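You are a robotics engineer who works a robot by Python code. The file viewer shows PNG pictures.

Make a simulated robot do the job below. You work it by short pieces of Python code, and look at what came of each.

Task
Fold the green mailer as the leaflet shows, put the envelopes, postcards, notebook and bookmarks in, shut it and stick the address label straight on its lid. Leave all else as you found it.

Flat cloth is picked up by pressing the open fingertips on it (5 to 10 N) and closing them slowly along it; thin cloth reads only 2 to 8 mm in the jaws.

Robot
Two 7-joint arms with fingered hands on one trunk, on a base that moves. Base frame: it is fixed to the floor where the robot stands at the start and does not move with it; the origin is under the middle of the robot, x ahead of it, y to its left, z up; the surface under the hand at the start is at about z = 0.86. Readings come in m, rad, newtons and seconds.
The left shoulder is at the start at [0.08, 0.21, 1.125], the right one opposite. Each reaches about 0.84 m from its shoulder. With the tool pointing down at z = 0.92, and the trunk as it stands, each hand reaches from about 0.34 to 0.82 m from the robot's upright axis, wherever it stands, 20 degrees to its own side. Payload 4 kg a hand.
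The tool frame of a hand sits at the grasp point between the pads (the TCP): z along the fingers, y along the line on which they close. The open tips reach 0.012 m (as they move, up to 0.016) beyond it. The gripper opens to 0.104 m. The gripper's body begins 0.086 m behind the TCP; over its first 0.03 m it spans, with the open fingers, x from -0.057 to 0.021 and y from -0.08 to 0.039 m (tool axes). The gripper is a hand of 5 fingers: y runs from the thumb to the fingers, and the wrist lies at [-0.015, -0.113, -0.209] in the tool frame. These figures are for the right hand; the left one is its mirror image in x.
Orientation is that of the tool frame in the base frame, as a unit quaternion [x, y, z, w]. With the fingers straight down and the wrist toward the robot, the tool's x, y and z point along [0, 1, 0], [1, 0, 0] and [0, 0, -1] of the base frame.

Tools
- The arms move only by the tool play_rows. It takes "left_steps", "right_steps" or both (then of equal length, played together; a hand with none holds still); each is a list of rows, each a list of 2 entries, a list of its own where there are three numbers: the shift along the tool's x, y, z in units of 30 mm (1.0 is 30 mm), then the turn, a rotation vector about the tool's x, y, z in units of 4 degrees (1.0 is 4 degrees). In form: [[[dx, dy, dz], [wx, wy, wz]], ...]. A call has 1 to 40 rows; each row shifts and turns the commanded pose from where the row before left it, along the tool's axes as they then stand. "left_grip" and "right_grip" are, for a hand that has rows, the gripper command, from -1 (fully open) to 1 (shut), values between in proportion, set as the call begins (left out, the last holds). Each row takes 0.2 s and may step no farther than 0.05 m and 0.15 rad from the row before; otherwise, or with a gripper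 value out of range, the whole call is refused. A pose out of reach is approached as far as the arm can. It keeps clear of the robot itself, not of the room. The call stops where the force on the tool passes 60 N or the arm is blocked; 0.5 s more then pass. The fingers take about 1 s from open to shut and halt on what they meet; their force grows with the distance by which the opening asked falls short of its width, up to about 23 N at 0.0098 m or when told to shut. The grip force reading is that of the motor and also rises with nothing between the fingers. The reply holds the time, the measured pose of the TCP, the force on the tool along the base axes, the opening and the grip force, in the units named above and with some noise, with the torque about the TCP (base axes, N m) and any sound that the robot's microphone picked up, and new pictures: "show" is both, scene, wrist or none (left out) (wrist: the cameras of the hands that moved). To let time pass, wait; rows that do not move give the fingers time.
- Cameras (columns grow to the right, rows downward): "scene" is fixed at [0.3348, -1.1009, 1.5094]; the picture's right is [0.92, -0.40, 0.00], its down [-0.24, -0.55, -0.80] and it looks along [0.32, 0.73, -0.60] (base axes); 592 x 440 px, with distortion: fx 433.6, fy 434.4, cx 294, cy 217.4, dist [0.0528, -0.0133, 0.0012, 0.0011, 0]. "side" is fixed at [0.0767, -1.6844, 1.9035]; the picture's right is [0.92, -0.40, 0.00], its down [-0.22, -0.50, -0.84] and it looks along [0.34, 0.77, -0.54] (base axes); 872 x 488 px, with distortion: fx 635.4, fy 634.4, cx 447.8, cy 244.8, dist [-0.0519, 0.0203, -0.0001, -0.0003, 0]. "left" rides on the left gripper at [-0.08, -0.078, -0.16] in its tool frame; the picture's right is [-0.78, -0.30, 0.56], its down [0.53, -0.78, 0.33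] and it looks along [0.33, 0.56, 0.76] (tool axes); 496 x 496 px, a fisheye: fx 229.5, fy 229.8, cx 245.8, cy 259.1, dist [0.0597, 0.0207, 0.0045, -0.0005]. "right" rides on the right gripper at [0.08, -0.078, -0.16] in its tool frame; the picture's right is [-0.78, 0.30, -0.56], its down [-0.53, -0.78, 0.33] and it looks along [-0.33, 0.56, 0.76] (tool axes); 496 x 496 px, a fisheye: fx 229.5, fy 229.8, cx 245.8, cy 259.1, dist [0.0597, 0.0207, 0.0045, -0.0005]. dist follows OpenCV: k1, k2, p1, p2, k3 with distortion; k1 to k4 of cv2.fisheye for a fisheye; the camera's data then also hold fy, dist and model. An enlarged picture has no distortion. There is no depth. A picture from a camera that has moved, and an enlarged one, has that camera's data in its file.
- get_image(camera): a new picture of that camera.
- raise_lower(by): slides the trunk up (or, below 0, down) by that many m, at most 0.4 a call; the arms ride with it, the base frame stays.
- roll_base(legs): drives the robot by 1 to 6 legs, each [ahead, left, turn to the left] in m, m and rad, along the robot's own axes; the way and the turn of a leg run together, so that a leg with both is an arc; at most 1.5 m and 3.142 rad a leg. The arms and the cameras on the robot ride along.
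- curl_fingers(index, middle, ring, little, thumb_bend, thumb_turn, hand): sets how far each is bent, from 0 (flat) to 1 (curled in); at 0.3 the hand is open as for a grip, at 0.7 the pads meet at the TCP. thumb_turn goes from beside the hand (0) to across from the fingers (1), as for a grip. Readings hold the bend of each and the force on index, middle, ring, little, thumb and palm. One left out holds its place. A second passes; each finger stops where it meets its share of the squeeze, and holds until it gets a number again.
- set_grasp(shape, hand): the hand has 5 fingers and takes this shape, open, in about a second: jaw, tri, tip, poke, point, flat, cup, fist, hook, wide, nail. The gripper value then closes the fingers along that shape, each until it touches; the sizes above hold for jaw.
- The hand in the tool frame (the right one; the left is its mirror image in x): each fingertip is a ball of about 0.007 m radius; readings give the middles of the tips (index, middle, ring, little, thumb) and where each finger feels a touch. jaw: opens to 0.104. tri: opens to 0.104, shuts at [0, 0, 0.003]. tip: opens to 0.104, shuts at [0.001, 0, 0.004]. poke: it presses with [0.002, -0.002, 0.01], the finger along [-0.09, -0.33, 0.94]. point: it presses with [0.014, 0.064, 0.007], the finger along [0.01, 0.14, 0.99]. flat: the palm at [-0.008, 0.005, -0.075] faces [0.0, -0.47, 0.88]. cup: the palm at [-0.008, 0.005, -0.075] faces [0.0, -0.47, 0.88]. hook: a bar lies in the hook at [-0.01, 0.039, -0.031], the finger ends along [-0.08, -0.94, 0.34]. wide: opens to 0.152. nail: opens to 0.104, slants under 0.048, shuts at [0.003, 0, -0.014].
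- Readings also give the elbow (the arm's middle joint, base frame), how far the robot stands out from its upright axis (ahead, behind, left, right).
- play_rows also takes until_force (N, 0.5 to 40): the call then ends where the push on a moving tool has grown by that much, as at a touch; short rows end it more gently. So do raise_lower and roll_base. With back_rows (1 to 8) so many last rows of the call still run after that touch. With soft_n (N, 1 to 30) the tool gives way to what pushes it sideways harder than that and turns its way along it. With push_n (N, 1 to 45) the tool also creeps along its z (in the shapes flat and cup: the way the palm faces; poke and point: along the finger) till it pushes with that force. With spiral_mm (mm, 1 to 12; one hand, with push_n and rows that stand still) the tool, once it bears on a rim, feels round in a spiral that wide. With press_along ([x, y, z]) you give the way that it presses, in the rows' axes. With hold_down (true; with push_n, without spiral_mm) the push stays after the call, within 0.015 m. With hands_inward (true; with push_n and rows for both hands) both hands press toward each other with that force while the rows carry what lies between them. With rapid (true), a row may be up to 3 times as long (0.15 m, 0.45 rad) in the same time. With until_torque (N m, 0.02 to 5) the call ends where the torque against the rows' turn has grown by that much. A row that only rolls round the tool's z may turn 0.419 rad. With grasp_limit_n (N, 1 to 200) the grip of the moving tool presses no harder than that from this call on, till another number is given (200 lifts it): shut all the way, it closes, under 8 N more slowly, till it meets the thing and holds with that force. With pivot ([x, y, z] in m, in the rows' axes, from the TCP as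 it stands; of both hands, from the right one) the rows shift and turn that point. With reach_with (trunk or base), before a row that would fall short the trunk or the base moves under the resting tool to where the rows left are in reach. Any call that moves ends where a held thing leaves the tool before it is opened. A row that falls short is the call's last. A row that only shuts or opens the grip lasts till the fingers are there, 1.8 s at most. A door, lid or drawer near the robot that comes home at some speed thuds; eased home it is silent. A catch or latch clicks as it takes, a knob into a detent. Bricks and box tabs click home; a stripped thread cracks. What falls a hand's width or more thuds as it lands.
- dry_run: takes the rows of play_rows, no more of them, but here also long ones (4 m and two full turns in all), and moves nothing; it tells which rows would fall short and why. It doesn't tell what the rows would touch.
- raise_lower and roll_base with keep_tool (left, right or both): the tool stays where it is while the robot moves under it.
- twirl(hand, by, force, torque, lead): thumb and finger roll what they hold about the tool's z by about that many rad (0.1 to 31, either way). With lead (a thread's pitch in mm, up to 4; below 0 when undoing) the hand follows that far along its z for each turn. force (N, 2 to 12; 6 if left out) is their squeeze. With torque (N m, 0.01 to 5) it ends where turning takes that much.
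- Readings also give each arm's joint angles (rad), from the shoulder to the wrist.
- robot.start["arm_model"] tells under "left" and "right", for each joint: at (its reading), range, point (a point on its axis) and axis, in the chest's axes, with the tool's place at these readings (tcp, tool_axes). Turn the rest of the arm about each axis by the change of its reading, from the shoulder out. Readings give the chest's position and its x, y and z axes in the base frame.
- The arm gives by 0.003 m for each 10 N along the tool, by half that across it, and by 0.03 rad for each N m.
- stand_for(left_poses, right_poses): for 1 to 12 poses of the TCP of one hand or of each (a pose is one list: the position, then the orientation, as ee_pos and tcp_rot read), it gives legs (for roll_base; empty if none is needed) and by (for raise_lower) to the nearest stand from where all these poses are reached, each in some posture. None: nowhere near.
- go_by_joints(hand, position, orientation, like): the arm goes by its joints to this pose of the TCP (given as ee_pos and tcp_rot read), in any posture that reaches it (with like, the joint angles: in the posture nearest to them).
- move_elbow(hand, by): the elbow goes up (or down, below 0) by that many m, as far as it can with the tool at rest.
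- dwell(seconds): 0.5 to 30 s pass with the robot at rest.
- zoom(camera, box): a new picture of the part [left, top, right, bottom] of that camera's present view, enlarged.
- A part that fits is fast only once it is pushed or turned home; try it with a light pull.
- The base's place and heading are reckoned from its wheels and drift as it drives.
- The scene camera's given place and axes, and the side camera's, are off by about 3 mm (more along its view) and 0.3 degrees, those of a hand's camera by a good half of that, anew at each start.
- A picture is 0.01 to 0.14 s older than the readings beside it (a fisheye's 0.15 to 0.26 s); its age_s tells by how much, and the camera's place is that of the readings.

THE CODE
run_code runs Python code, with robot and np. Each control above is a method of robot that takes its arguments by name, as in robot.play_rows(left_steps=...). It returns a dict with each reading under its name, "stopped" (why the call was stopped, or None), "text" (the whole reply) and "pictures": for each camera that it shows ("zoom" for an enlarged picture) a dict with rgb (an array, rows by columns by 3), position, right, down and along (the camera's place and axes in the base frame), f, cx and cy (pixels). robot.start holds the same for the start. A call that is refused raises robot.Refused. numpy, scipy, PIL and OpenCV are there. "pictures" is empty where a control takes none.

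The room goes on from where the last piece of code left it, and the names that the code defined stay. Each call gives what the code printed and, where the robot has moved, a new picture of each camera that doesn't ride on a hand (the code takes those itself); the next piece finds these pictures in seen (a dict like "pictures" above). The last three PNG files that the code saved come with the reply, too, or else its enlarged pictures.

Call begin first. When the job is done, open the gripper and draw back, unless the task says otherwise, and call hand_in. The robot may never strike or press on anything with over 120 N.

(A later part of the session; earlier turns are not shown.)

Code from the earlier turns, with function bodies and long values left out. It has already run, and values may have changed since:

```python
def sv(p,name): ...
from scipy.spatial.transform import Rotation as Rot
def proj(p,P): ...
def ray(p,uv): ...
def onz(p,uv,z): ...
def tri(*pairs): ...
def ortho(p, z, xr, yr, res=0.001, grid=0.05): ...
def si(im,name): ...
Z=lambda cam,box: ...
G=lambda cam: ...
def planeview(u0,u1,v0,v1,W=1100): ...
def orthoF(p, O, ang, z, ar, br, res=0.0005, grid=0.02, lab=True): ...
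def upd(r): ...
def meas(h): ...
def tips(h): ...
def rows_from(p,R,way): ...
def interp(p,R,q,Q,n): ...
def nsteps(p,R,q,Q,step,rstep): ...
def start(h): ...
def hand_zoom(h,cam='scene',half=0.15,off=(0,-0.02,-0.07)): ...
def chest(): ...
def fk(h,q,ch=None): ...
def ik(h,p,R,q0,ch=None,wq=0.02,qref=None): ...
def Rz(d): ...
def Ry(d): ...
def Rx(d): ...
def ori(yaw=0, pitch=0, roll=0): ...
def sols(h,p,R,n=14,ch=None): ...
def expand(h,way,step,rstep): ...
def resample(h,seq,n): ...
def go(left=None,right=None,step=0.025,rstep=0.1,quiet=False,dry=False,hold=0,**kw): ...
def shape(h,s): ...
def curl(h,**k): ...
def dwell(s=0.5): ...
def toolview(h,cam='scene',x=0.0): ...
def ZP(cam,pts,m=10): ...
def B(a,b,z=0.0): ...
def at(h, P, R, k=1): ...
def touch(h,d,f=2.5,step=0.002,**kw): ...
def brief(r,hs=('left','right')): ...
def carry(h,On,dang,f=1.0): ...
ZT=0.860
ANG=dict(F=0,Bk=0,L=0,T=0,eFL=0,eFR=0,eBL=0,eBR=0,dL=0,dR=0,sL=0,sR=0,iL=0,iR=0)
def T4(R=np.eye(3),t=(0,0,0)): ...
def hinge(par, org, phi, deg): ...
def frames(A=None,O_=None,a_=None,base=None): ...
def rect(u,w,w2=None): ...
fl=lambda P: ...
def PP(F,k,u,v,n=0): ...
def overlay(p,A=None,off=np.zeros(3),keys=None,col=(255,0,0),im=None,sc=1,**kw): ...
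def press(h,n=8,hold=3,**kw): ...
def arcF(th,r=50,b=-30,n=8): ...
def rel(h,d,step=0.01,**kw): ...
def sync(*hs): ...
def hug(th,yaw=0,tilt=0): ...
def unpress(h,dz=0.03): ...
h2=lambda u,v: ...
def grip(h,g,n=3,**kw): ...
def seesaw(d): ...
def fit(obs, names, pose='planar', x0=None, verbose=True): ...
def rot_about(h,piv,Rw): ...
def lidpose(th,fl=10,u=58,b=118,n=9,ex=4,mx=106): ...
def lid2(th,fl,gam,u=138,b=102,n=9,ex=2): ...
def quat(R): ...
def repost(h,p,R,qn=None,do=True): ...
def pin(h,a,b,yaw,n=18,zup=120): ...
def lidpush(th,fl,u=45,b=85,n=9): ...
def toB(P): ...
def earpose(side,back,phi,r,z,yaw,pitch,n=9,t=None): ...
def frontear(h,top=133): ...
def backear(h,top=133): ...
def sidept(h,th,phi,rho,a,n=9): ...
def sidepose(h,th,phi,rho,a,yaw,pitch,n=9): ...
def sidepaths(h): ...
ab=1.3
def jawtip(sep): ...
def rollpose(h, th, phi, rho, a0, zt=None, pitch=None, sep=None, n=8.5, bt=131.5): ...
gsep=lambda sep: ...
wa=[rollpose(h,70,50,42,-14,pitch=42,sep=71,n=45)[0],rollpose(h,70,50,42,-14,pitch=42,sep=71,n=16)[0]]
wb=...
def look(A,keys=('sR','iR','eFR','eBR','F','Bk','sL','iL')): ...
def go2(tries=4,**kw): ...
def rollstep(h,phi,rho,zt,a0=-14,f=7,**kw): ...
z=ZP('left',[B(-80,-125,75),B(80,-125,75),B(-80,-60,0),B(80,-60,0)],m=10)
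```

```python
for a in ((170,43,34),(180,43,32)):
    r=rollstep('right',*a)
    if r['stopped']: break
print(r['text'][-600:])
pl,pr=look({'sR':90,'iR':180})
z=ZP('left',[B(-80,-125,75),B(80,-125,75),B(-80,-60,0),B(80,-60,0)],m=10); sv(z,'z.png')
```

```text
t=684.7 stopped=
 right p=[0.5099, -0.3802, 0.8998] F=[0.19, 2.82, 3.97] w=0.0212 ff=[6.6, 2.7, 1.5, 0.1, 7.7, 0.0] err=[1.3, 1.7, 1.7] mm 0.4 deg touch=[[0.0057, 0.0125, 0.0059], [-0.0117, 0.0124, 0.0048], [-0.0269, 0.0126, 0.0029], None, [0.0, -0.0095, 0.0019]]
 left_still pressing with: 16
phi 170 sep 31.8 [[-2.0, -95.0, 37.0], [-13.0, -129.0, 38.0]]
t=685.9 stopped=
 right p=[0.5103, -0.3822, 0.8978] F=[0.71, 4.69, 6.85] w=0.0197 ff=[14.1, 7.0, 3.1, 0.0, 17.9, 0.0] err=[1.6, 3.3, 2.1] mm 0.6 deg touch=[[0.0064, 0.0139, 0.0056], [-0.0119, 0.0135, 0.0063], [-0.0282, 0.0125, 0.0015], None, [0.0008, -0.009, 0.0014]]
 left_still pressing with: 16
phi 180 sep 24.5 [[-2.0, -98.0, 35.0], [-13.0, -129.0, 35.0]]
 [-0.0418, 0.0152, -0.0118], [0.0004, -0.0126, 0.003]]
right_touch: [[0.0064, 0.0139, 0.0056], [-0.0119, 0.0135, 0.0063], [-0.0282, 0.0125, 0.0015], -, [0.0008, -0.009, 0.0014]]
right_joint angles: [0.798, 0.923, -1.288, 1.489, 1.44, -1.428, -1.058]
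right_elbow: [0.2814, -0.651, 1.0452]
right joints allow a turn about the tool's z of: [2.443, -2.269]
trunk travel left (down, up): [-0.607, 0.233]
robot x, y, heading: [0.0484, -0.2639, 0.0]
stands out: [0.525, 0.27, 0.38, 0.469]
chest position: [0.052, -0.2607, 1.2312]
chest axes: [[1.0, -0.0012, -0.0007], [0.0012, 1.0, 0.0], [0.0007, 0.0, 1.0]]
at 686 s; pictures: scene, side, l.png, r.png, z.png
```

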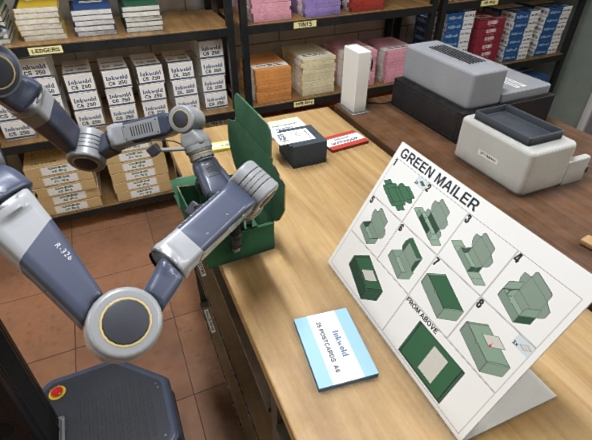

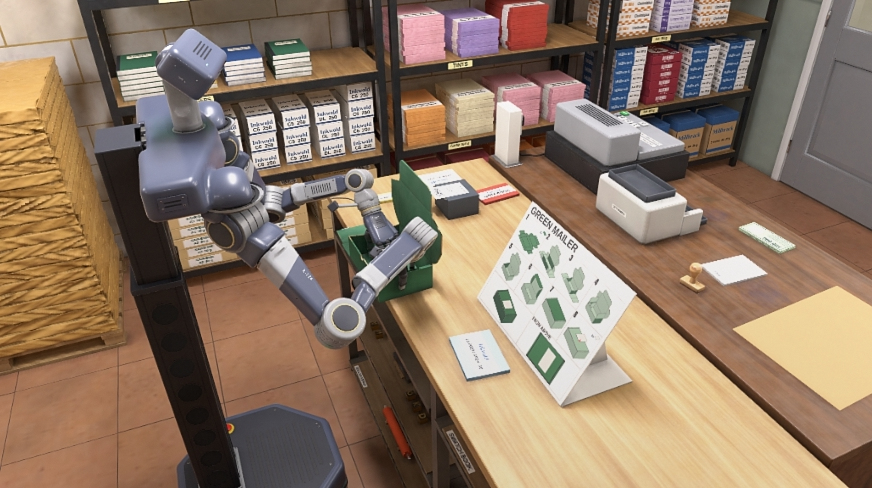

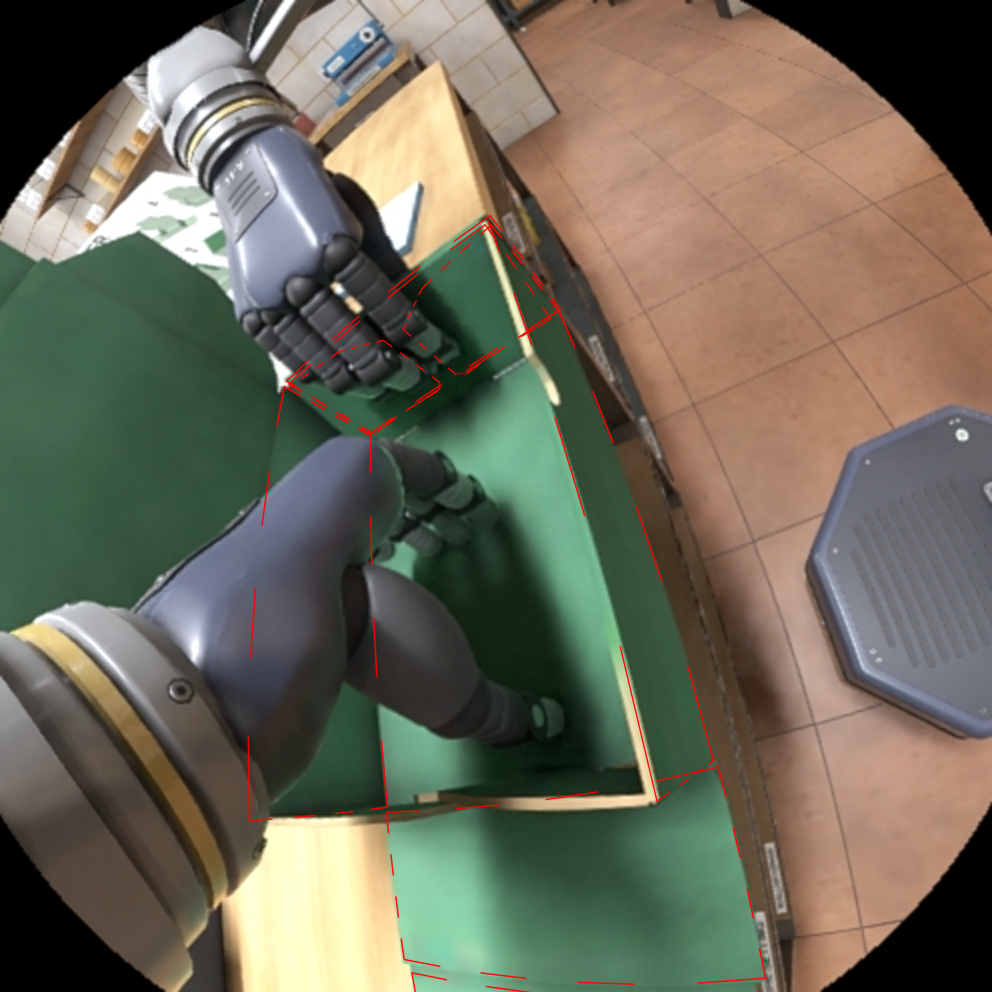

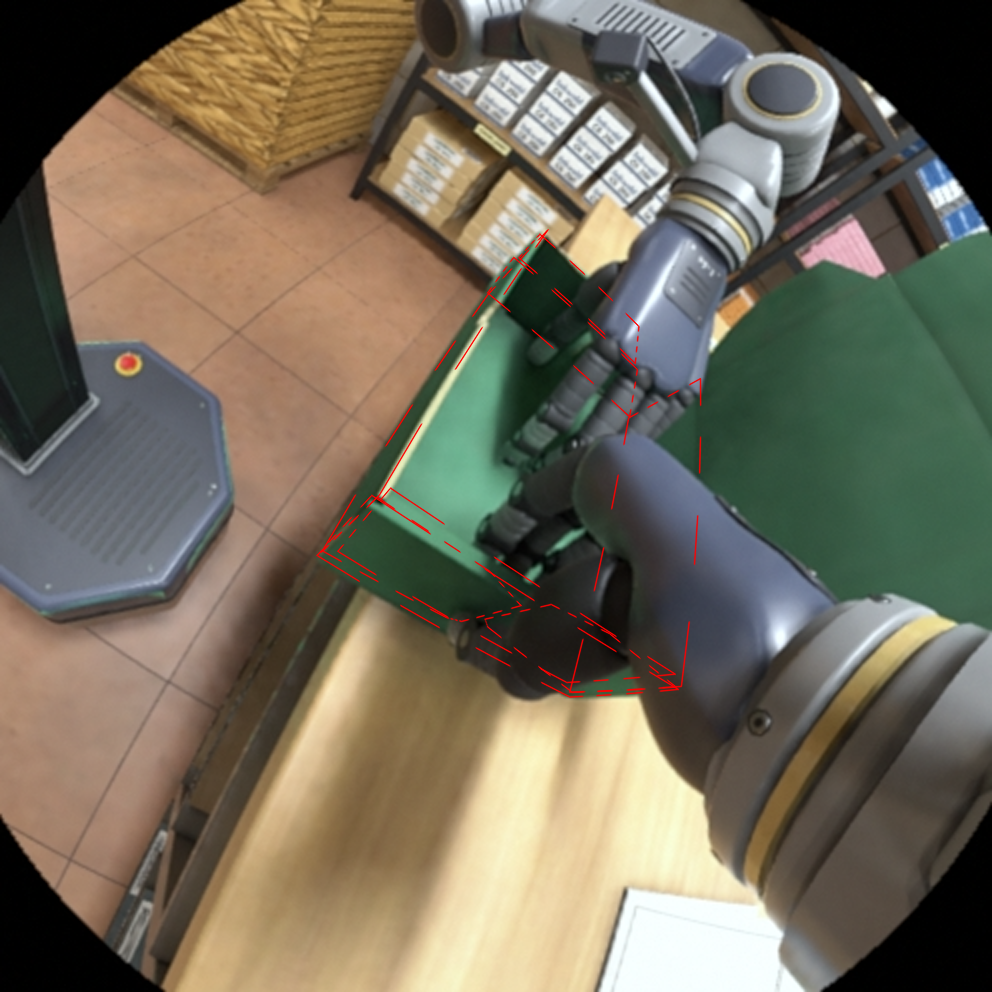

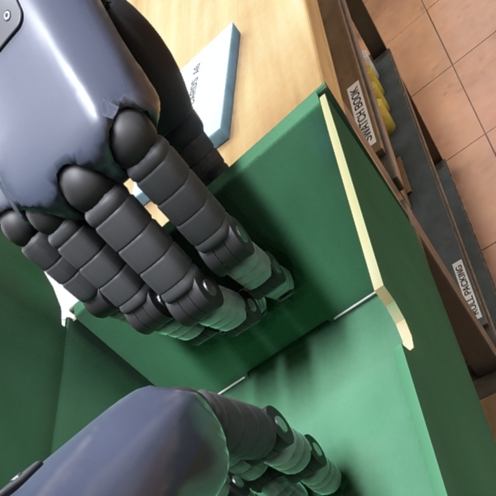

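```python
z=Z('left',[225,160,285,220]); sv(z,'z.png')
z2=Z('right',[160,220,220,280]); sv(z2,'z2.png')
z3=Z('scene',[195,215,285,285]); sv(z3,'z3.png')
print(toB(onz(pl,h2(495,378),ZT+0.004)),toB(onz(pl,h2(527,361),ZT+0.004)),toB(onz(pl,h2(418,429),ZT+0.004)))
print(toB(np.array(pl['position'])))
```

```text
[-29.  -93.9   4. ] [-50.7 -92.1   4. ] [ 30.8 -92.    4. ]
[-106.4  105.9  172. ]
at 686 s; pictures: z.png, z2.png, z3.png
```

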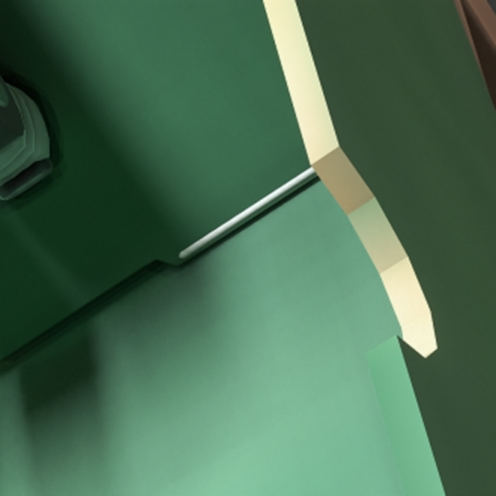

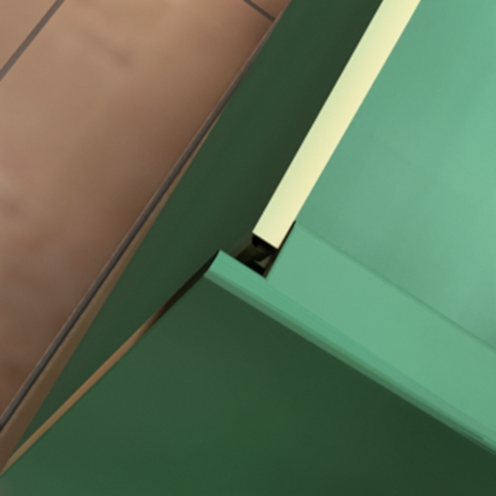

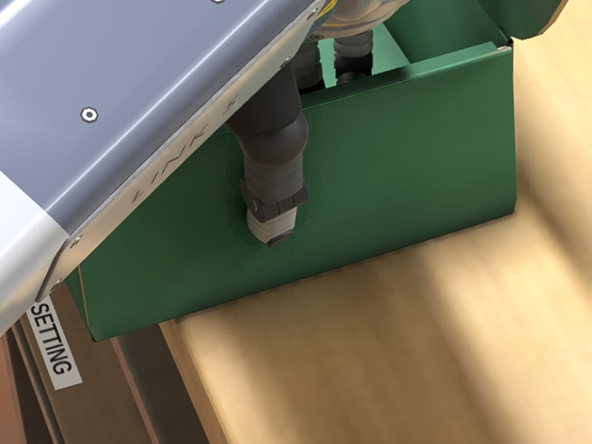

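```python
def st(h='right'):
    r=dwell(0.5); brief(r,[h]); print(np.round([toB(t) for t in tips(h)[[0,1,4]]],1).tolist())
for i in range(3):
    p,R=start('right'); r=go2(right=(p+[0,0,0.0015],R),step=0.001,hold=1,right_grip=1,quiet=True)
    if 'sound' in r['text'] or 'click' in r['text']: print([l for l in r['text'].split('\n') if 'click' in l or 'sound' in l])
    st()
z=Z('left',[225,160,285,220]); sv(z,'z.png')
z2=Z('right',[160,220,220,280]); sv(z2,'z2.png')
```

```text
t=687.1 stopped=
 right p=[0.5103, -0.3823, 0.898] F=[0.57, 6.26, 4.73] w=0.0191 ff=[14.0, 7.4, 3.2, 0.0, 17.2, 0.1] err=[1.6, 3.2, 0.8] mm 0.7 deg touch=[[0.0066, 0.0135, 0.005], [-0.0115, 0.014, 0.0066], [-0.0273, 0.0129, 0.0017], None, [-0.0007, -0.0087, 0.0018]]
 left_still pressing with: 16
[[-18.6, -99.2, 34.2], [-1.6, -97.8, 35.1], [-12.7, -128.7, 35.2]]
t=688.3 stopped=
 right p=[0.5103, -0.3824, 0.8981] F=[1.17, 6.58, 2.58] w=0.0191 ff=[13.7, 6.9, 3.2, 0.0, 16.4, 0.1] err=[1.6, 3.1, -0.6] mm 0.7 deg touch=[[0.0052, 0.013, 0.0048], [-0.012, 0.014, 0.0055], [-0.0269, 0.0129, 0.0017], None, [0.0002, -0.0074, 0.0021]]
 left_still pressing with: 16
[[-18.6, -99.3, 34.3], [-0.6, -97.8, 34.8], [-12.7, -128.8, 35.3]]
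t=689.5 stopped=
 right p=[0.51, -0.3824, 0.8982] F=[1.6, 5.06, 0.62] w=0.0190 ff=[12.6, 6.3, 2.8, 0.0, 16.4, 0.1] err=[1.3, 3.1, -2.0] mm 0.6 deg touch=[[0.0057, 0.0128, 0.0045], [-0.0118, 0.0138, 0.006], [-0.027, 0.0121, 0.0023], None, [-0.0003, -0.0088, 0.0017]]
 left_still pressing with: 16
[[-18.9, -99.3, 34.4], [-0.9, -97.8, 34.8], [-13.0, -128.8, 35.4]]
at 690 s; pictures: scene, side, z.png, z2.png
```

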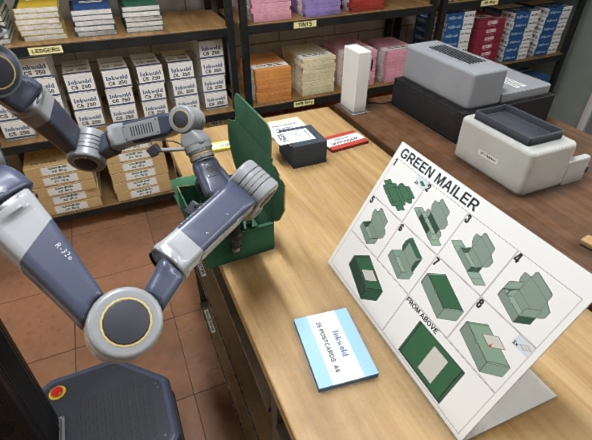

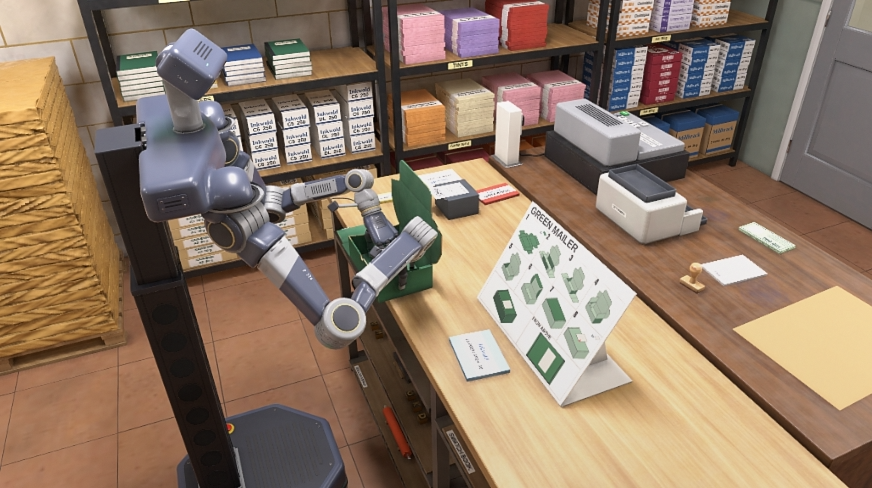

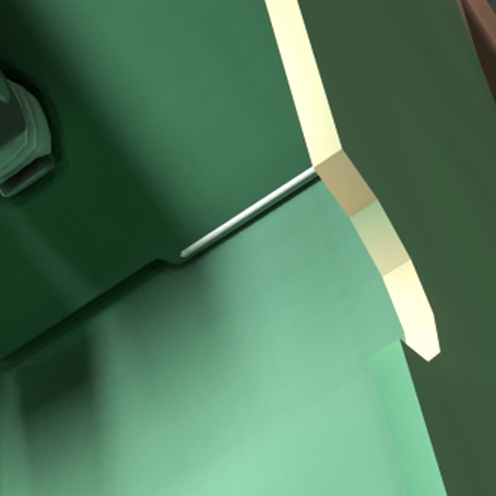

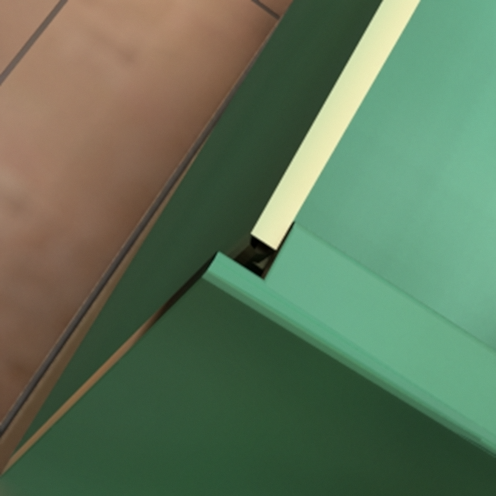

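```python
def snd(r):
    L=[l for l in r['text'].split('\n') if 'click' in l or 'sound' in l or 'heard' in l]
    if L: print('SOUND',L)
    return L
def rock(h,deg,db=0,dz=0):
    s=1 if h=='left' else -1
    p,R=start(h); c=p+R@np.array([0,-0.009,0.002]); Q=Rot.from_rotvec(R[:,0]*np.radians(-deg)).as_matrix()
    r=go2(**{h:(c+Q@(p-c)+Rz(ab)@np.array([0,db,dz])/1000,Q@R),h+'_grip':1},step=0.001,rstep=0.02,hold=1,quiet=True); snd(r); return r
p,R=start('right'); Q=Rot.from_rotvec(R[:,0]*np.radians(-2)).as_matrix(); print('finger dir after',Q@R[:,1])
for i in range(3):
    rock('right',2.5); st()
z=Z('left',[225,160,285,220]); sv(z,'z.png')
z2=Z('right',[160,220,220,280]); sv(z2,'z2.png')
```

```text
finger dir after [-0.02268495  0.9996375   0.01450075]
t=690.9 stopped=
 right p=[0.509, -0.3819, 0.8995] F=[-0.31, 5.07, 1.01] w=0.0189 ff=[11.6, 5.9, 3.2, 0.0, 16.4, 0.0] err=[0.3, 3.6, -1.1] mm 0.3 deg touch=[[0.0058, 0.0134, 0.0056], [-0.0113, 0.0135, 0.0049], [-0.0276, 0.0122, 0.0008], None, [-0.0003, -0.008, 0.0014]]
 left_still pressing with: 16
[[-19.8, -98.7, 36.3], [-1.8, -97.2, 36.9], [-14.0, -128.1, 36.2]]
t=692.4 stopped=
 right p=[0.5097, -0.3836, 0.899] F=[-0.19, 3.18, 0.09] w=0.0178 ff=[11.0, 5.0, 2.0, 0.9, 16.3, 0.1] err=[1.0, 2.0, -2.0] mm 0.6 deg touch=[[0.0059, 0.0111, 0.0041], [-0.0107, 0.011, 0.0046], [-0.0274, 0.011, -0.0001], [-0.0427, 0.0097, -0.0109], [0.0006, -0.0065, 0.0017]]
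 left_still pressing with: 16
[[-19.4, -100.5, 36.8], [-1.9, -101.3, 36.7], [-13.3, -129.1, 36.8]]
t=694.6 stopped=
 right p=[0.5097, -0.3845, 0.9013] F=[-0.95, 2.24, -0.15] w=0.0142 ff=[10.0, 5.0, 1.4, 1.5, 16.3, 0.0] err=[1.0, 1.3, -0.1] mm 0.6 deg touch=[[0.005, 0.0089, 0.0045], [-0.0101, 0.009, 0.0032], [-0.0267, 0.0096, -0.0011], [-0.0423, 0.0086, -0.0116], [0.0001, -0.0048, 0.0019]]
 left_still pressing with: 16
[[-18.5, -103.9, 40.1], [-3.4, -104.5, 40.1], [-13.1, -127.2, 38.7]]
at 695 s; pictures: scene, side, z.png, z2.png
```

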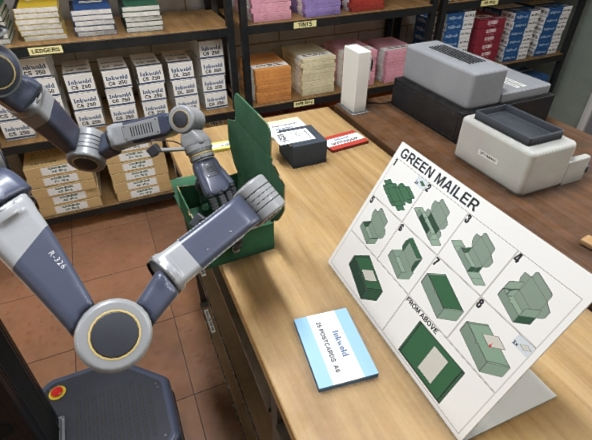

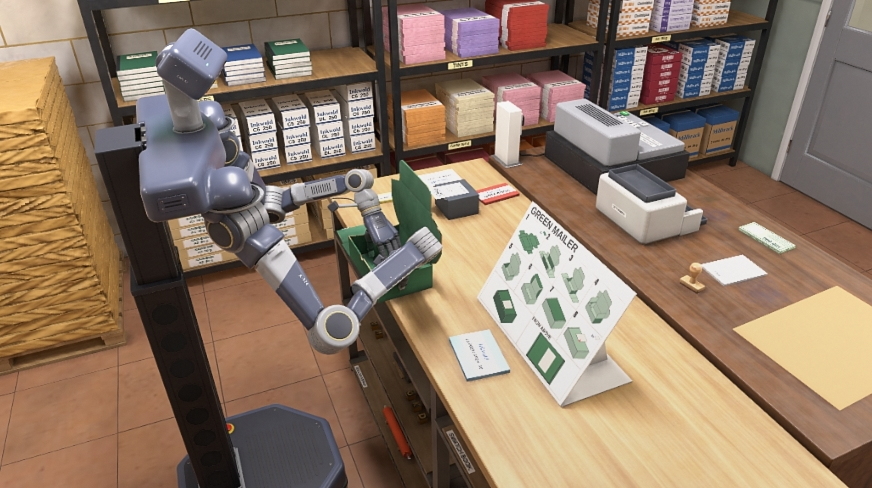

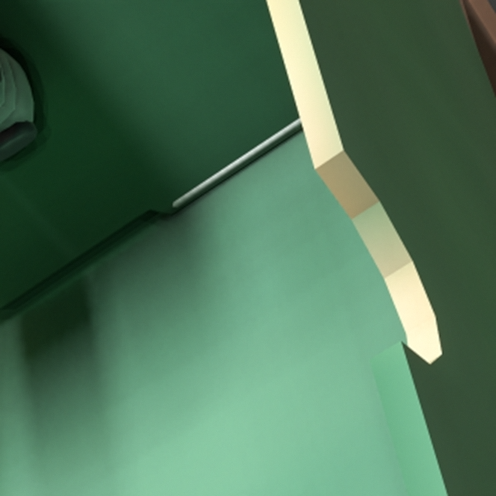

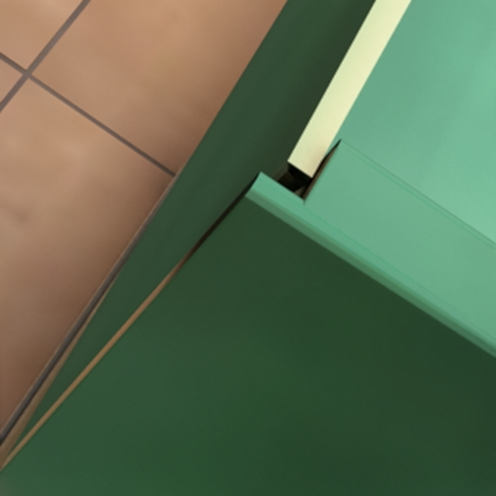

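```python
for i in range(3):
    r=rock('right',2.5,db=-0.8,dz=-0.5); c=snd(r); r=dwell(0.5); c+=snd(r); brief(r,['right'])
    if c: break
z=Z('left',[225,150,285,210]); sv(z,'z.png')
z2=Z('right',[160,210,220,270]); sv(z2,'z2.png')
z3=Z('left',[170,150,290,240]); sv(z3,'z3.png')
```

```text
t=696.3 stopped=
 right p=[0.5086, -0.3874, 0.8997] F=[-0.66, 1.46, -0.39] w=0.0120 ff=[8.5, 4.2, 0.8, 3.0, 15.2, 0.0] err=[-0.1, -0.7, -1.6] mm 0.5 deg touch=[[0.0051, 0.0065, 0.0025], [-0.0095, 0.0071, 0.0016], [-0.0274, 0.0085, -0.002], [-0.0429, 0.0096, -0.013], [0.0005, -0.0033, 0.0015]]
 left_still pressing with: 16
t=697.7 stopped=
 right p=[0.5093, -0.3873, 0.9006] F=[-1.24, 1.51, -0.37] w=0.0118 ff=[9.5, 4.6, 0.8, 3.2, 16.5, 0.0] err=[0.5, 0.4, -0.6] mm 0.8 deg touch=[[0.0051, 0.0074, 0.0018], [-0.0095, 0.0073, 0.0008], [-0.0274, 0.0069, -0.0025], [-0.0419, 0.0093, -0.0138], [0.0, -0.0028, 0.002]]
 left_still pressing with: 16
t=699.4 stopped=
 right p=[0.5086, -0.3878, 0.8996] F=[-0.79, 2.64, 0.46] w=0.0097 ff=[9.2, 4.2, 1.6, 4.7, 17.1, 0.0] err=[-0.2, 0.8, -1.4] mm 0.9 deg touch=[[0.0066, 0.0071, 0.0035], [-0.0097, 0.0074, 0.0022], [-0.0267, 0.0086, -0.0015], [-0.0417, 0.01, -0.0126], [-0.0004, -0.0032, 0.0031]]
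 left_still pressing with: 16
at 699 s; pictures: scene, side, z.png, z2.png, z3.png
```

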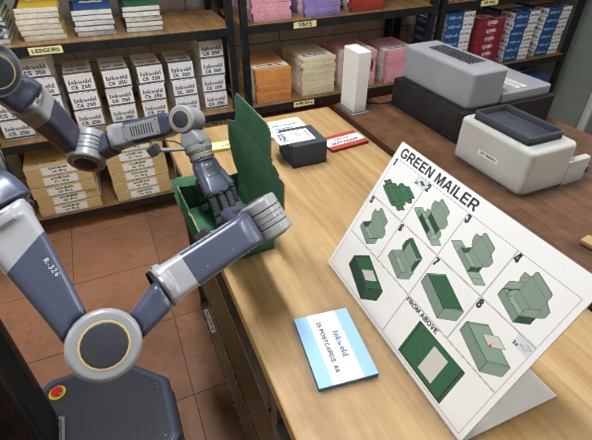

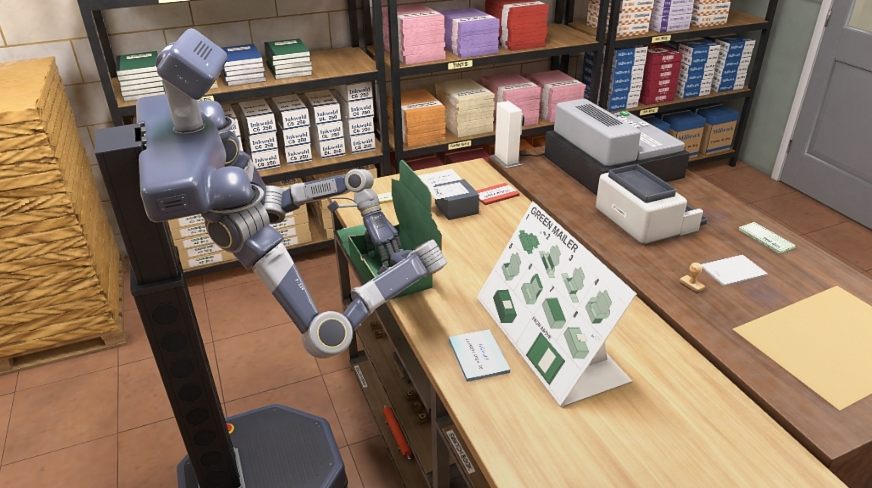

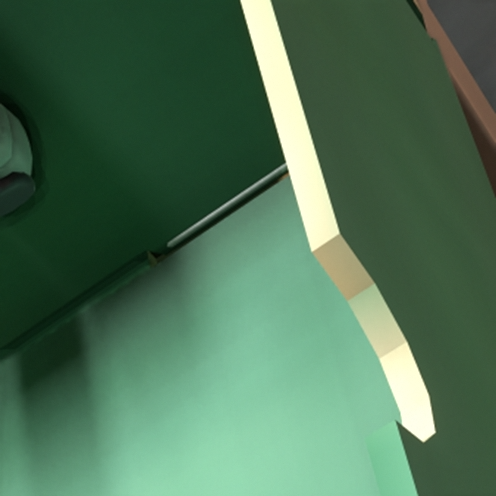

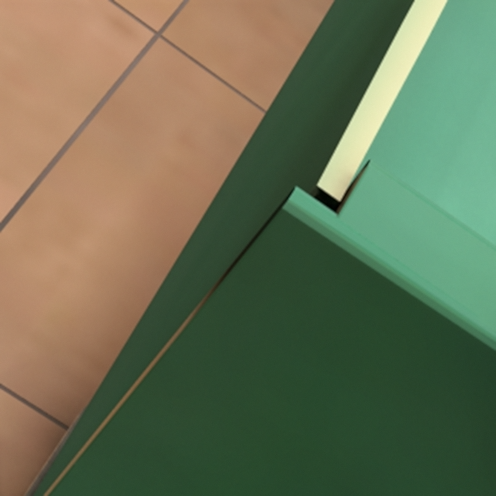

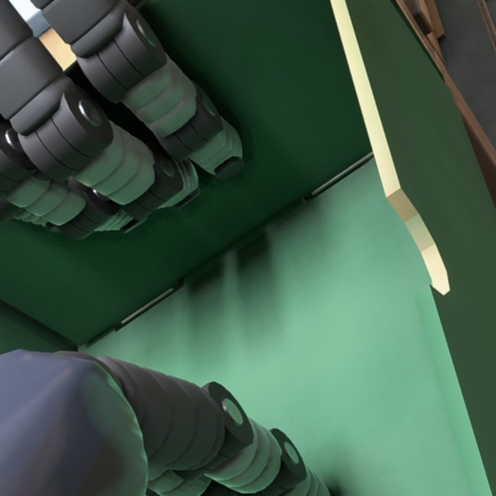

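```python
for i in range(5):
    r=rock('right',-2.5,db=0.3,dz=-0.3); c=snd(r); r=dwell(0.5); c+=snd(r); brief(r,['right'])
    if c: break
z=Z('left',[225,150,285,210]); sv(z,'z.png')
z2=Z('right',[160,210,220,270]); sv(z2,'z2.png')
z3=Z('left',[170,150,290,240]); sv(z3,'z3.png')
```

```text
t=700.7 stopped=
 right p=[0.5088, -0.3878, 0.8993] F=[-1.39, 2.77, 0.08] w=0.0097 ff=[9.2, 4.6, 1.7, 3.9, 16.2, 0.1] err=[0.0, 0.4, -1.1] mm 0.4 deg touch=[[0.0061, 0.007, 0.0032], [-0.0102, 0.0069, 0.002], [-0.0268, 0.0078, -0.0026], [-0.0417, 0.0099, -0.0126], [-0.0001, -0.0023, 0.0032]]
 left_still pressing with: 16
t=702.2 stopped=
 right p=[0.5091, -0.3876, 0.8989] F=[-1.31, 2.93, 0.1] w=0.0076 ff=[10.3, 4.9, 1.4, 2.7, 16.5, 0.0] err=[0.3, 0.1, -0.8] mm 0.7 deg touch=[[0.006, 0.0054, 0.0032], [-0.0096, 0.0061, 0.001], [-0.0259, 0.0067, -0.0022], [-0.0417, 0.0078, -0.0128], [-0.0001, -0.0028, 0.0029]]
 left_still pressing with: 16
t=703.6 stopped=
 right p=[0.5092, -0.3872, 0.899] F=[-0.85, 0.98, 0.8] w=0.0072 ff=[10.2, 4.8, 1.3, 2.2, 16.6, 0.1] err=[0.5, 0.1, -0.0] mm 0.5 deg touch=[[0.0067, 0.0058, 0.0033], [-0.0104, 0.0058, 0.0029], [-0.0271, 0.0071, -0.0018], [-0.0425, 0.008, -0.0134], [-0.0001, -0.0034, 0.0036]]
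 left_still pressing with: 16
t=705.4 stopped=
 right p=[0.5099, -0.3853, 0.8994] F=[1.78, 1.12, 1.1] w=0.0082 ff=[11.1, 4.6, 1.7, 1.6, 17.5, 0.0] err=[1.2, 1.5, 1.1] mm 0.5 deg touch=[[0.0072, 0.0059, 0.0033], [-0.0112, 0.0053, 0.002], [-0.0273, 0.0064, -0.0024], [-0.0427, 0.0063, -0.0131], [0.0002, -0.0047, 0.0016]]
 left_still pressing with: 16
t=706.7 stopped=
 right p=[0.5097, -0.3852, 0.8992] F=[1.06, 2.39, 3.29] w=0.0083 ff=[11.6, 4.9, 1.8, 0.9, 17.0, 0.1] err=[1.0, 1.2, 1.6] mm 0.3 deg touch=[[0.0074, 0.0052, 0.0025], [-0.0108, 0.0063, 0.0033], [-0.027, 0.0054, -0.0017], [-0.0418, 0.0058, -0.0133], [-0.0001, -0.0037, 0.0021]]
 left_still pressing with: 16
at 707 s; pictures: scene, side, z.png, z2.png, z3.png
```

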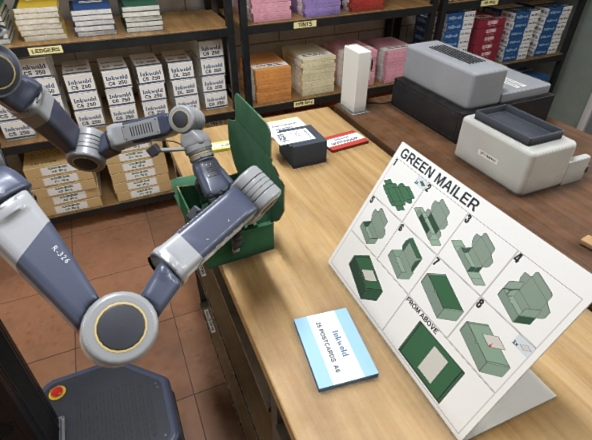

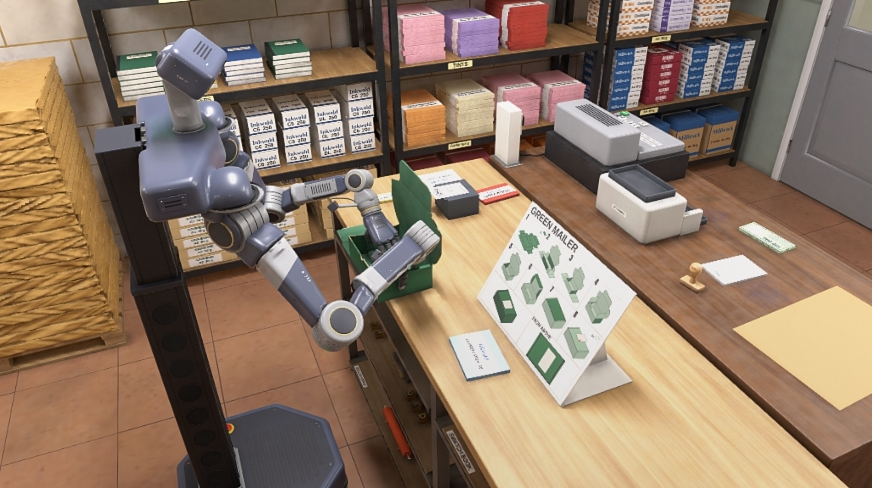

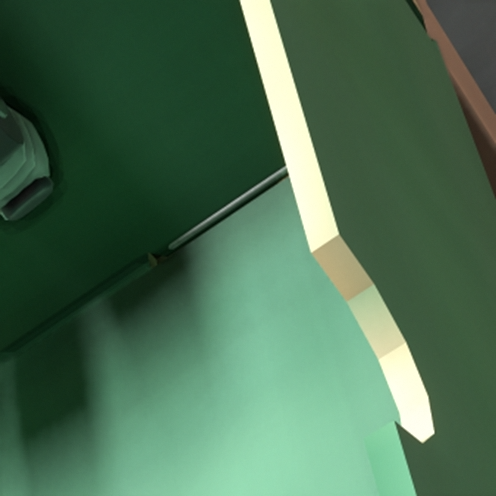

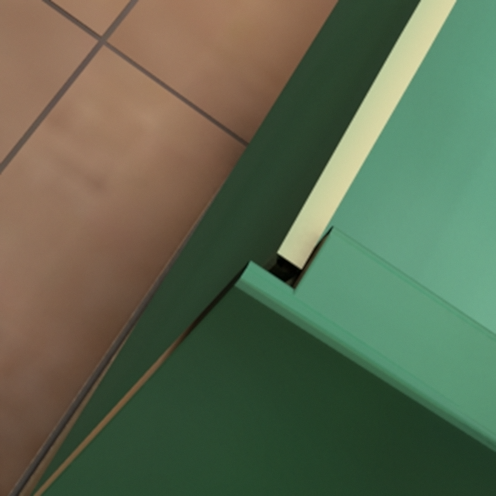

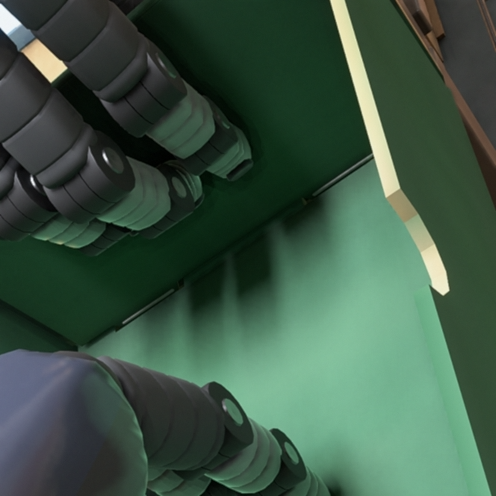

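```python
for i in range(4):
    r=rock('right',-2.5,db=0.3,dz=-0.3); c=snd(r); r=dwell(0.5); c+=snd(r); brief(r,['right'])
    if c: break
z=Z('left',[235,160,275,200]); sv(z,'z.png')
z2=Z('right',[160,220,220,280]); sv(z2,'z2.png')
z3=Z('left',[180,190,220,230]); sv(z3,'z3.png')
print(r['text'])
```

```text
t=708.3 stopped=
 right p=[0.5099, -0.3848, 0.8992] F=[-0.48, 1.55, 2.81] w=0.0078 ff=[11.7, 4.9, 1.8, 0.4, 16.8, 0.0] err=[1.2, 1.3, 2.3] mm 0.2 deg touch=[[0.0069, 0.0059, 0.0032], [-0.0112, 0.0056, 0.0026], [-0.0263, 0.0053, -0.0023], [-0.042, 0.005, -0.0138], [-0.0007, -0.0041, 0.0026]]
 left_still pressing with: 16
t=709.9 stopped=
 right p=[0.5098, -0.3861, 0.8988] F=[-0.98, 1.68, 4.79] w=0.0079 ff=[12.4, 5.2, 1.1, 0.3, 17.3, 0.0] err=[1.1, -0.4, 2.5] mm 0.3 deg touch=[[0.0068, 0.0054, 0.0025], [-0.0114, 0.0065, 0.0024], [-0.0269, 0.0047, -0.0017], [-0.042, 0.0051, -0.0119], [0.0016, -0.004, 0.0013]]
 left_still pressing with: 16
t=711.3 stopped=
 right p=[0.5098, -0.3856, 0.8988] F=[-0.12, 1.69, 5.39] w=0.0078 ff=[12.4, 5.2, 0.9, 0.6, 17.6, 0.1] err=[1.1, -0.3, 3.2] mm 0.4 deg touch=[[0.0071, 0.0045, 0.0043], [-0.0112, 0.0047, 0.0029], [-0.0266, 0.0046, -0.0019], [-0.0418, 0.0034, -0.0116], [0.0, -0.0049, 0.0021]]
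 left_still pressing with: 16
t=713.0 stopped=
 right p=[0.5093, -0.385, 0.899] F=[-1.82, 1.02, 7.39] w=0.0079 ff=[12.9, 5.6, 0.8, 0.1, 18.8, 0.1] err=[0.6, -0.0, 4.1] mm 0.4 deg touch=[[0.0051, 0.0051, 0.0032], [-0.0103, 0.0047, 0.0024], [-0.0267, 0.0053, -0.0014], None, [0.0006, -0.0037, 0.0019]]
 left_still pressing with: 16
t: 713.0
left_ee_pos: [0.5036, -0.2256, 0.8731]
left_tcp_rot: [0.995, 0.099, 0.001, 0.009]
left_ft_force: [0.6, -1.7, 15.9]
left_mean force: [0.7, -2.19, 15.63]
left_still pressing with: 16
left_torque: [0.72, 0.14, 0.01]
left_width: 0.082
left_gripper_force: 0.3
left_shape: jaw
left_bend: [0.38, 0.39, 0.38, 0.38, 0.38, 0.99]
left_finger forces: [0.0, 1.5, 0.0, 0.0, 14.2, 0.0]
left_fingertips: [[-0.0053, 0.0475, 0.0046], [0.0101, 0.0483, 0.0028], [0.0269, 0.0483, -0.0002], [0.0432, 0.05, -0.0149], [0.0014, -0.0512, 0.0039]]
left_touch: [-, [0.0085, 0.0486, 0.012], -, -, [-0.0035, -0.056, 0.0101]]
left_joint angles: [0.553, 0.599, -1.018, 1.56, 1.004, -1.398, -0.801]
left_elbow: [0.2598, 0.0431, 0.9739]
right_ee_pos: [0.5093, -0.385, 0.899]
right_tcp_rot: [-0.014, 0.997, -0.073, 0.0]
right_ft_force: [-2.2, 0.6, 6.8]
right_mean force: [-1.82, 1.02, 7.39]
right_torque: [0.11, 0.02, 0.05]
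right_width: 0.0079
right_gripper_force: 22.9
right_shape: jaw
right_bend: [0.7, 0.69, 0.7, 0.7, 0.68, 1.0]
right_finger forces: [12.9, 5.6, 0.8, 0.1, 18.8, 0.1]
right_fingertips: [[0.0047, 0.0088, 0.0029], [-0.0114, 0.01, 0.0031], [-0.027, 0.0102, -0.0033], [-0.0428, 0.0085, -0.0128], [0.0001, -0.0086, 0.0018]]
right_touch: [[0.0051, 0.0051, 0.0032], [-0.0103, 0.0047, 0.0024], [-0.0267, 0.0053, -0.0014], -, [0.0006, -0.0037, 0.0019]]
right_joint angles: [0.745, 0.983, -1.326, 1.508, 1.367, -1.447, -0.956]
right_elbow: [0.2978, -0.6528, 1.0633]
trunk travel left (down, up): [-0.607, 0.233]
robot x, y, heading: [0.0484, -0.2639, 0.0]
stands out: [0.525, 0.27, 0.379, 0.47]
chest position: [0.0515, -0.2619, 1.2325]
chest axes: [[1.0, -0.0013, -0.0003], [0.0013, 1.0, 0.0006], [0.0003, -0.0006, 1.0]]
at 713 s; pictures: scene, side, z.png, z2.png, z3.png
```

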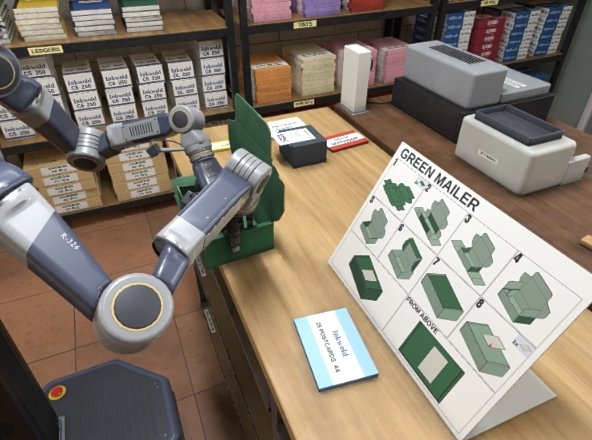

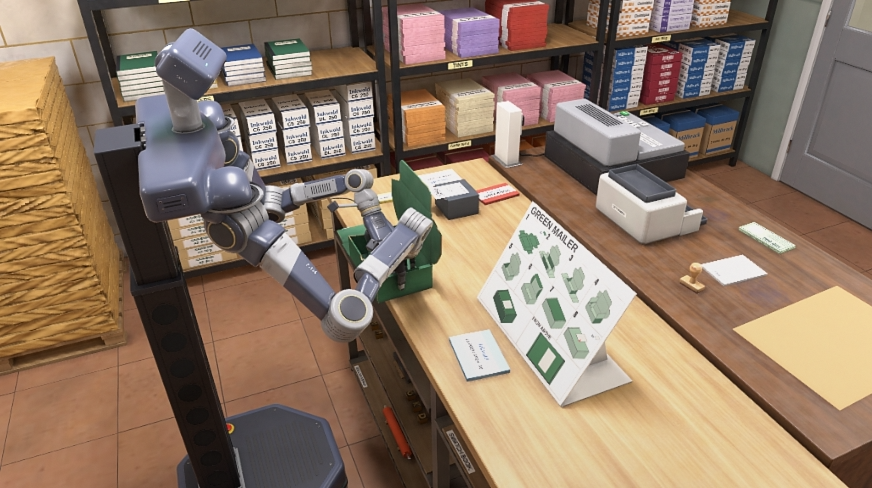

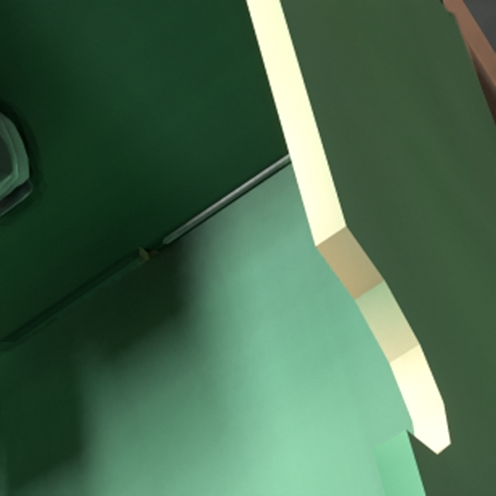

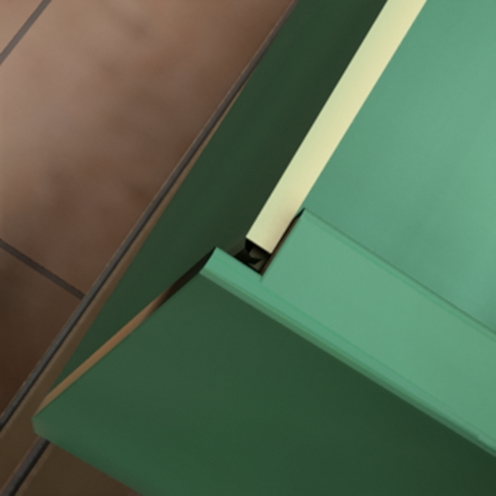

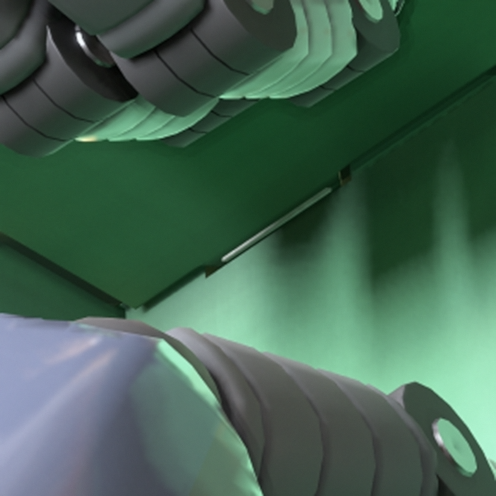

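```python
r=grip('right',1,n=5,grasp_limit_n=4); snd(r)
z=Z('left',[235,160,275,200]); sv(z,'z.png')
z3=Z('left',[180,190,220,230]); sv(z3,'z3.png')
r=grip('right',1,n=5,grasp_limit_n=1.5); snd(r)
z3=Z('left',[180,190,220,230]); sv(z3,'z2.png')
```

```text
t=714.4 stopped=
 right p=[0.5095, -0.3856, 0.8973] F=[-1.3, 0.68, 6.2] w=0.0097 ff=[2.6, 1.0, 0.1, 0.3, 2.9, 0.1] err=[0.8, -0.6, 2.4] mm 0.4 deg touch=[[0.0065, 0.0059, 0.0051], [-0.0114, 0.0057, 0.0043], None, [-0.0437, 0.0046, -0.0116], [0.0002, -0.0043, 0.0007]]
 left_still pressing with: 16
 heard: click, click
SOUND ['heard: click, click']
t=715.8 stopped=
 right p=[0.5094, -0.3842, 0.8968] F=[-0.51, 1.03, 2.17] w=0.0091 ff=[1.3, 0.4, 0.0, 0.4, 0.8, 0.0] err=[0.7, 0.8, 1.9] mm 0.4 deg touch=[[0.0055, 0.0061, 0.0054], [-0.0115, 0.0065, 0.0052], None, [-0.0436, 0.0025, -0.0109], [0.0002, -0.0043, 0.0026]]
 left_still pressing with: 16
at 716 s; pictures: scene, side, z.png, z3.png, z2.png
```

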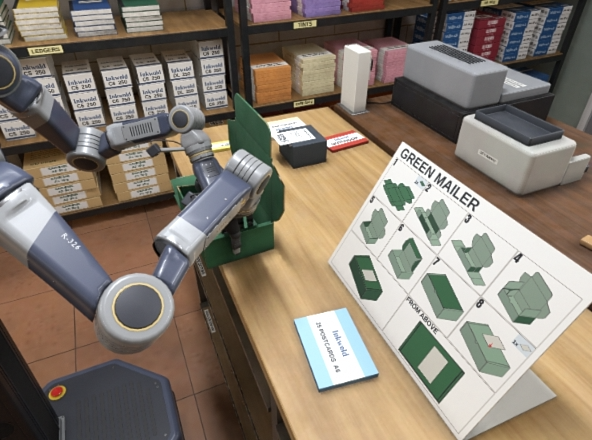

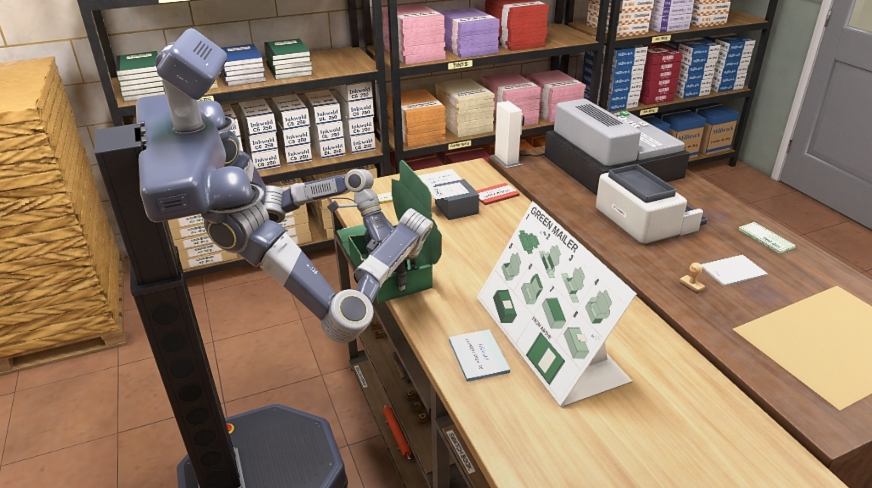

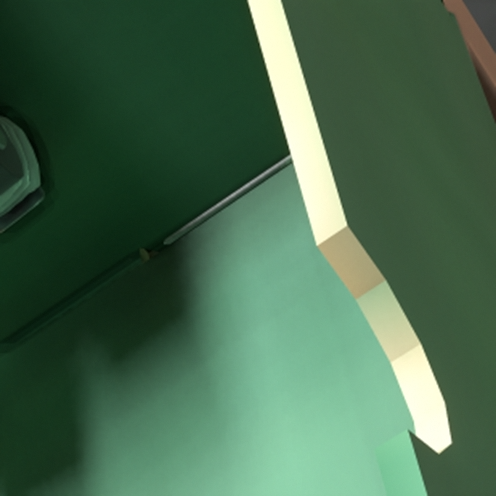

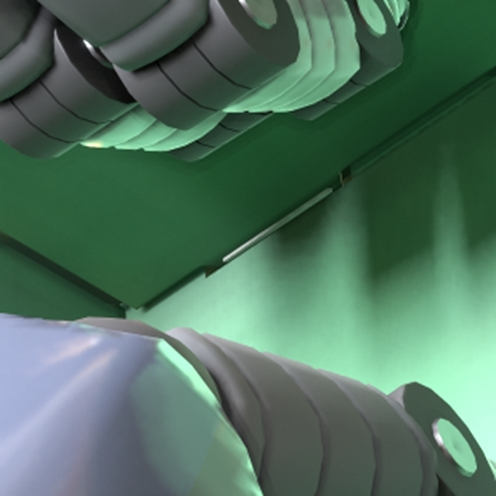

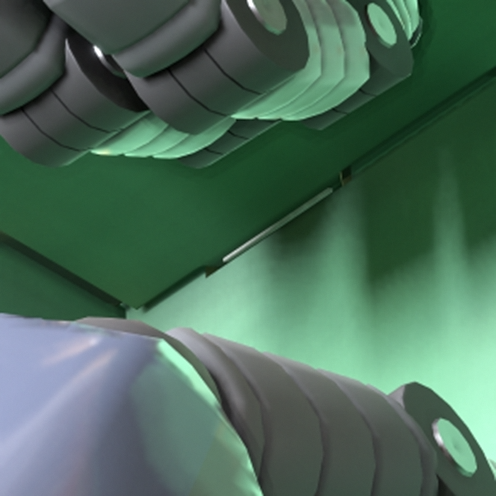

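```python
r=grip('right',gsep(50),n=4,grasp_limit_n=200); snd(r)
R=ori(ab+90,0)
r=go(right=[(B(-14,-119,40),R),(B(-14,-119,110),R)],step=0.008,until_force=4); snd(r)
ANG.update(sR=90,iR=180,eFR=90,eBR=90)
pl,pr=look(None)
z3=Z('left',[140,90,300,250]); sv(z3,'z3.png')
```

```text
t=718.4 stopped=
 right p=[0.51, -0.3855, 0.8941] F=[0.02, 0.3, 0.4] w=0.0350 ff=[0.1, 0.0, 0.1, 0.0, 0.0, 0.1] err=[1.3, -0.5, -0.8] mm 0.3 deg
 left_still pressing with: 16
t=722.0 stopped=
 right p=[0.5083, -0.3855, 0.9696] F=[0.6, 0.0, -0.8] w=0.0350 ff=[0.0, 0.0, 0.1, 0.0, 0.0, 0.1] err=[-0.4, -0.2, -0.4] mm 0.3 deg
 left_still pressing with: 16
at 722 s; pictures: scene, side, l.png, r.png, z3.png
```

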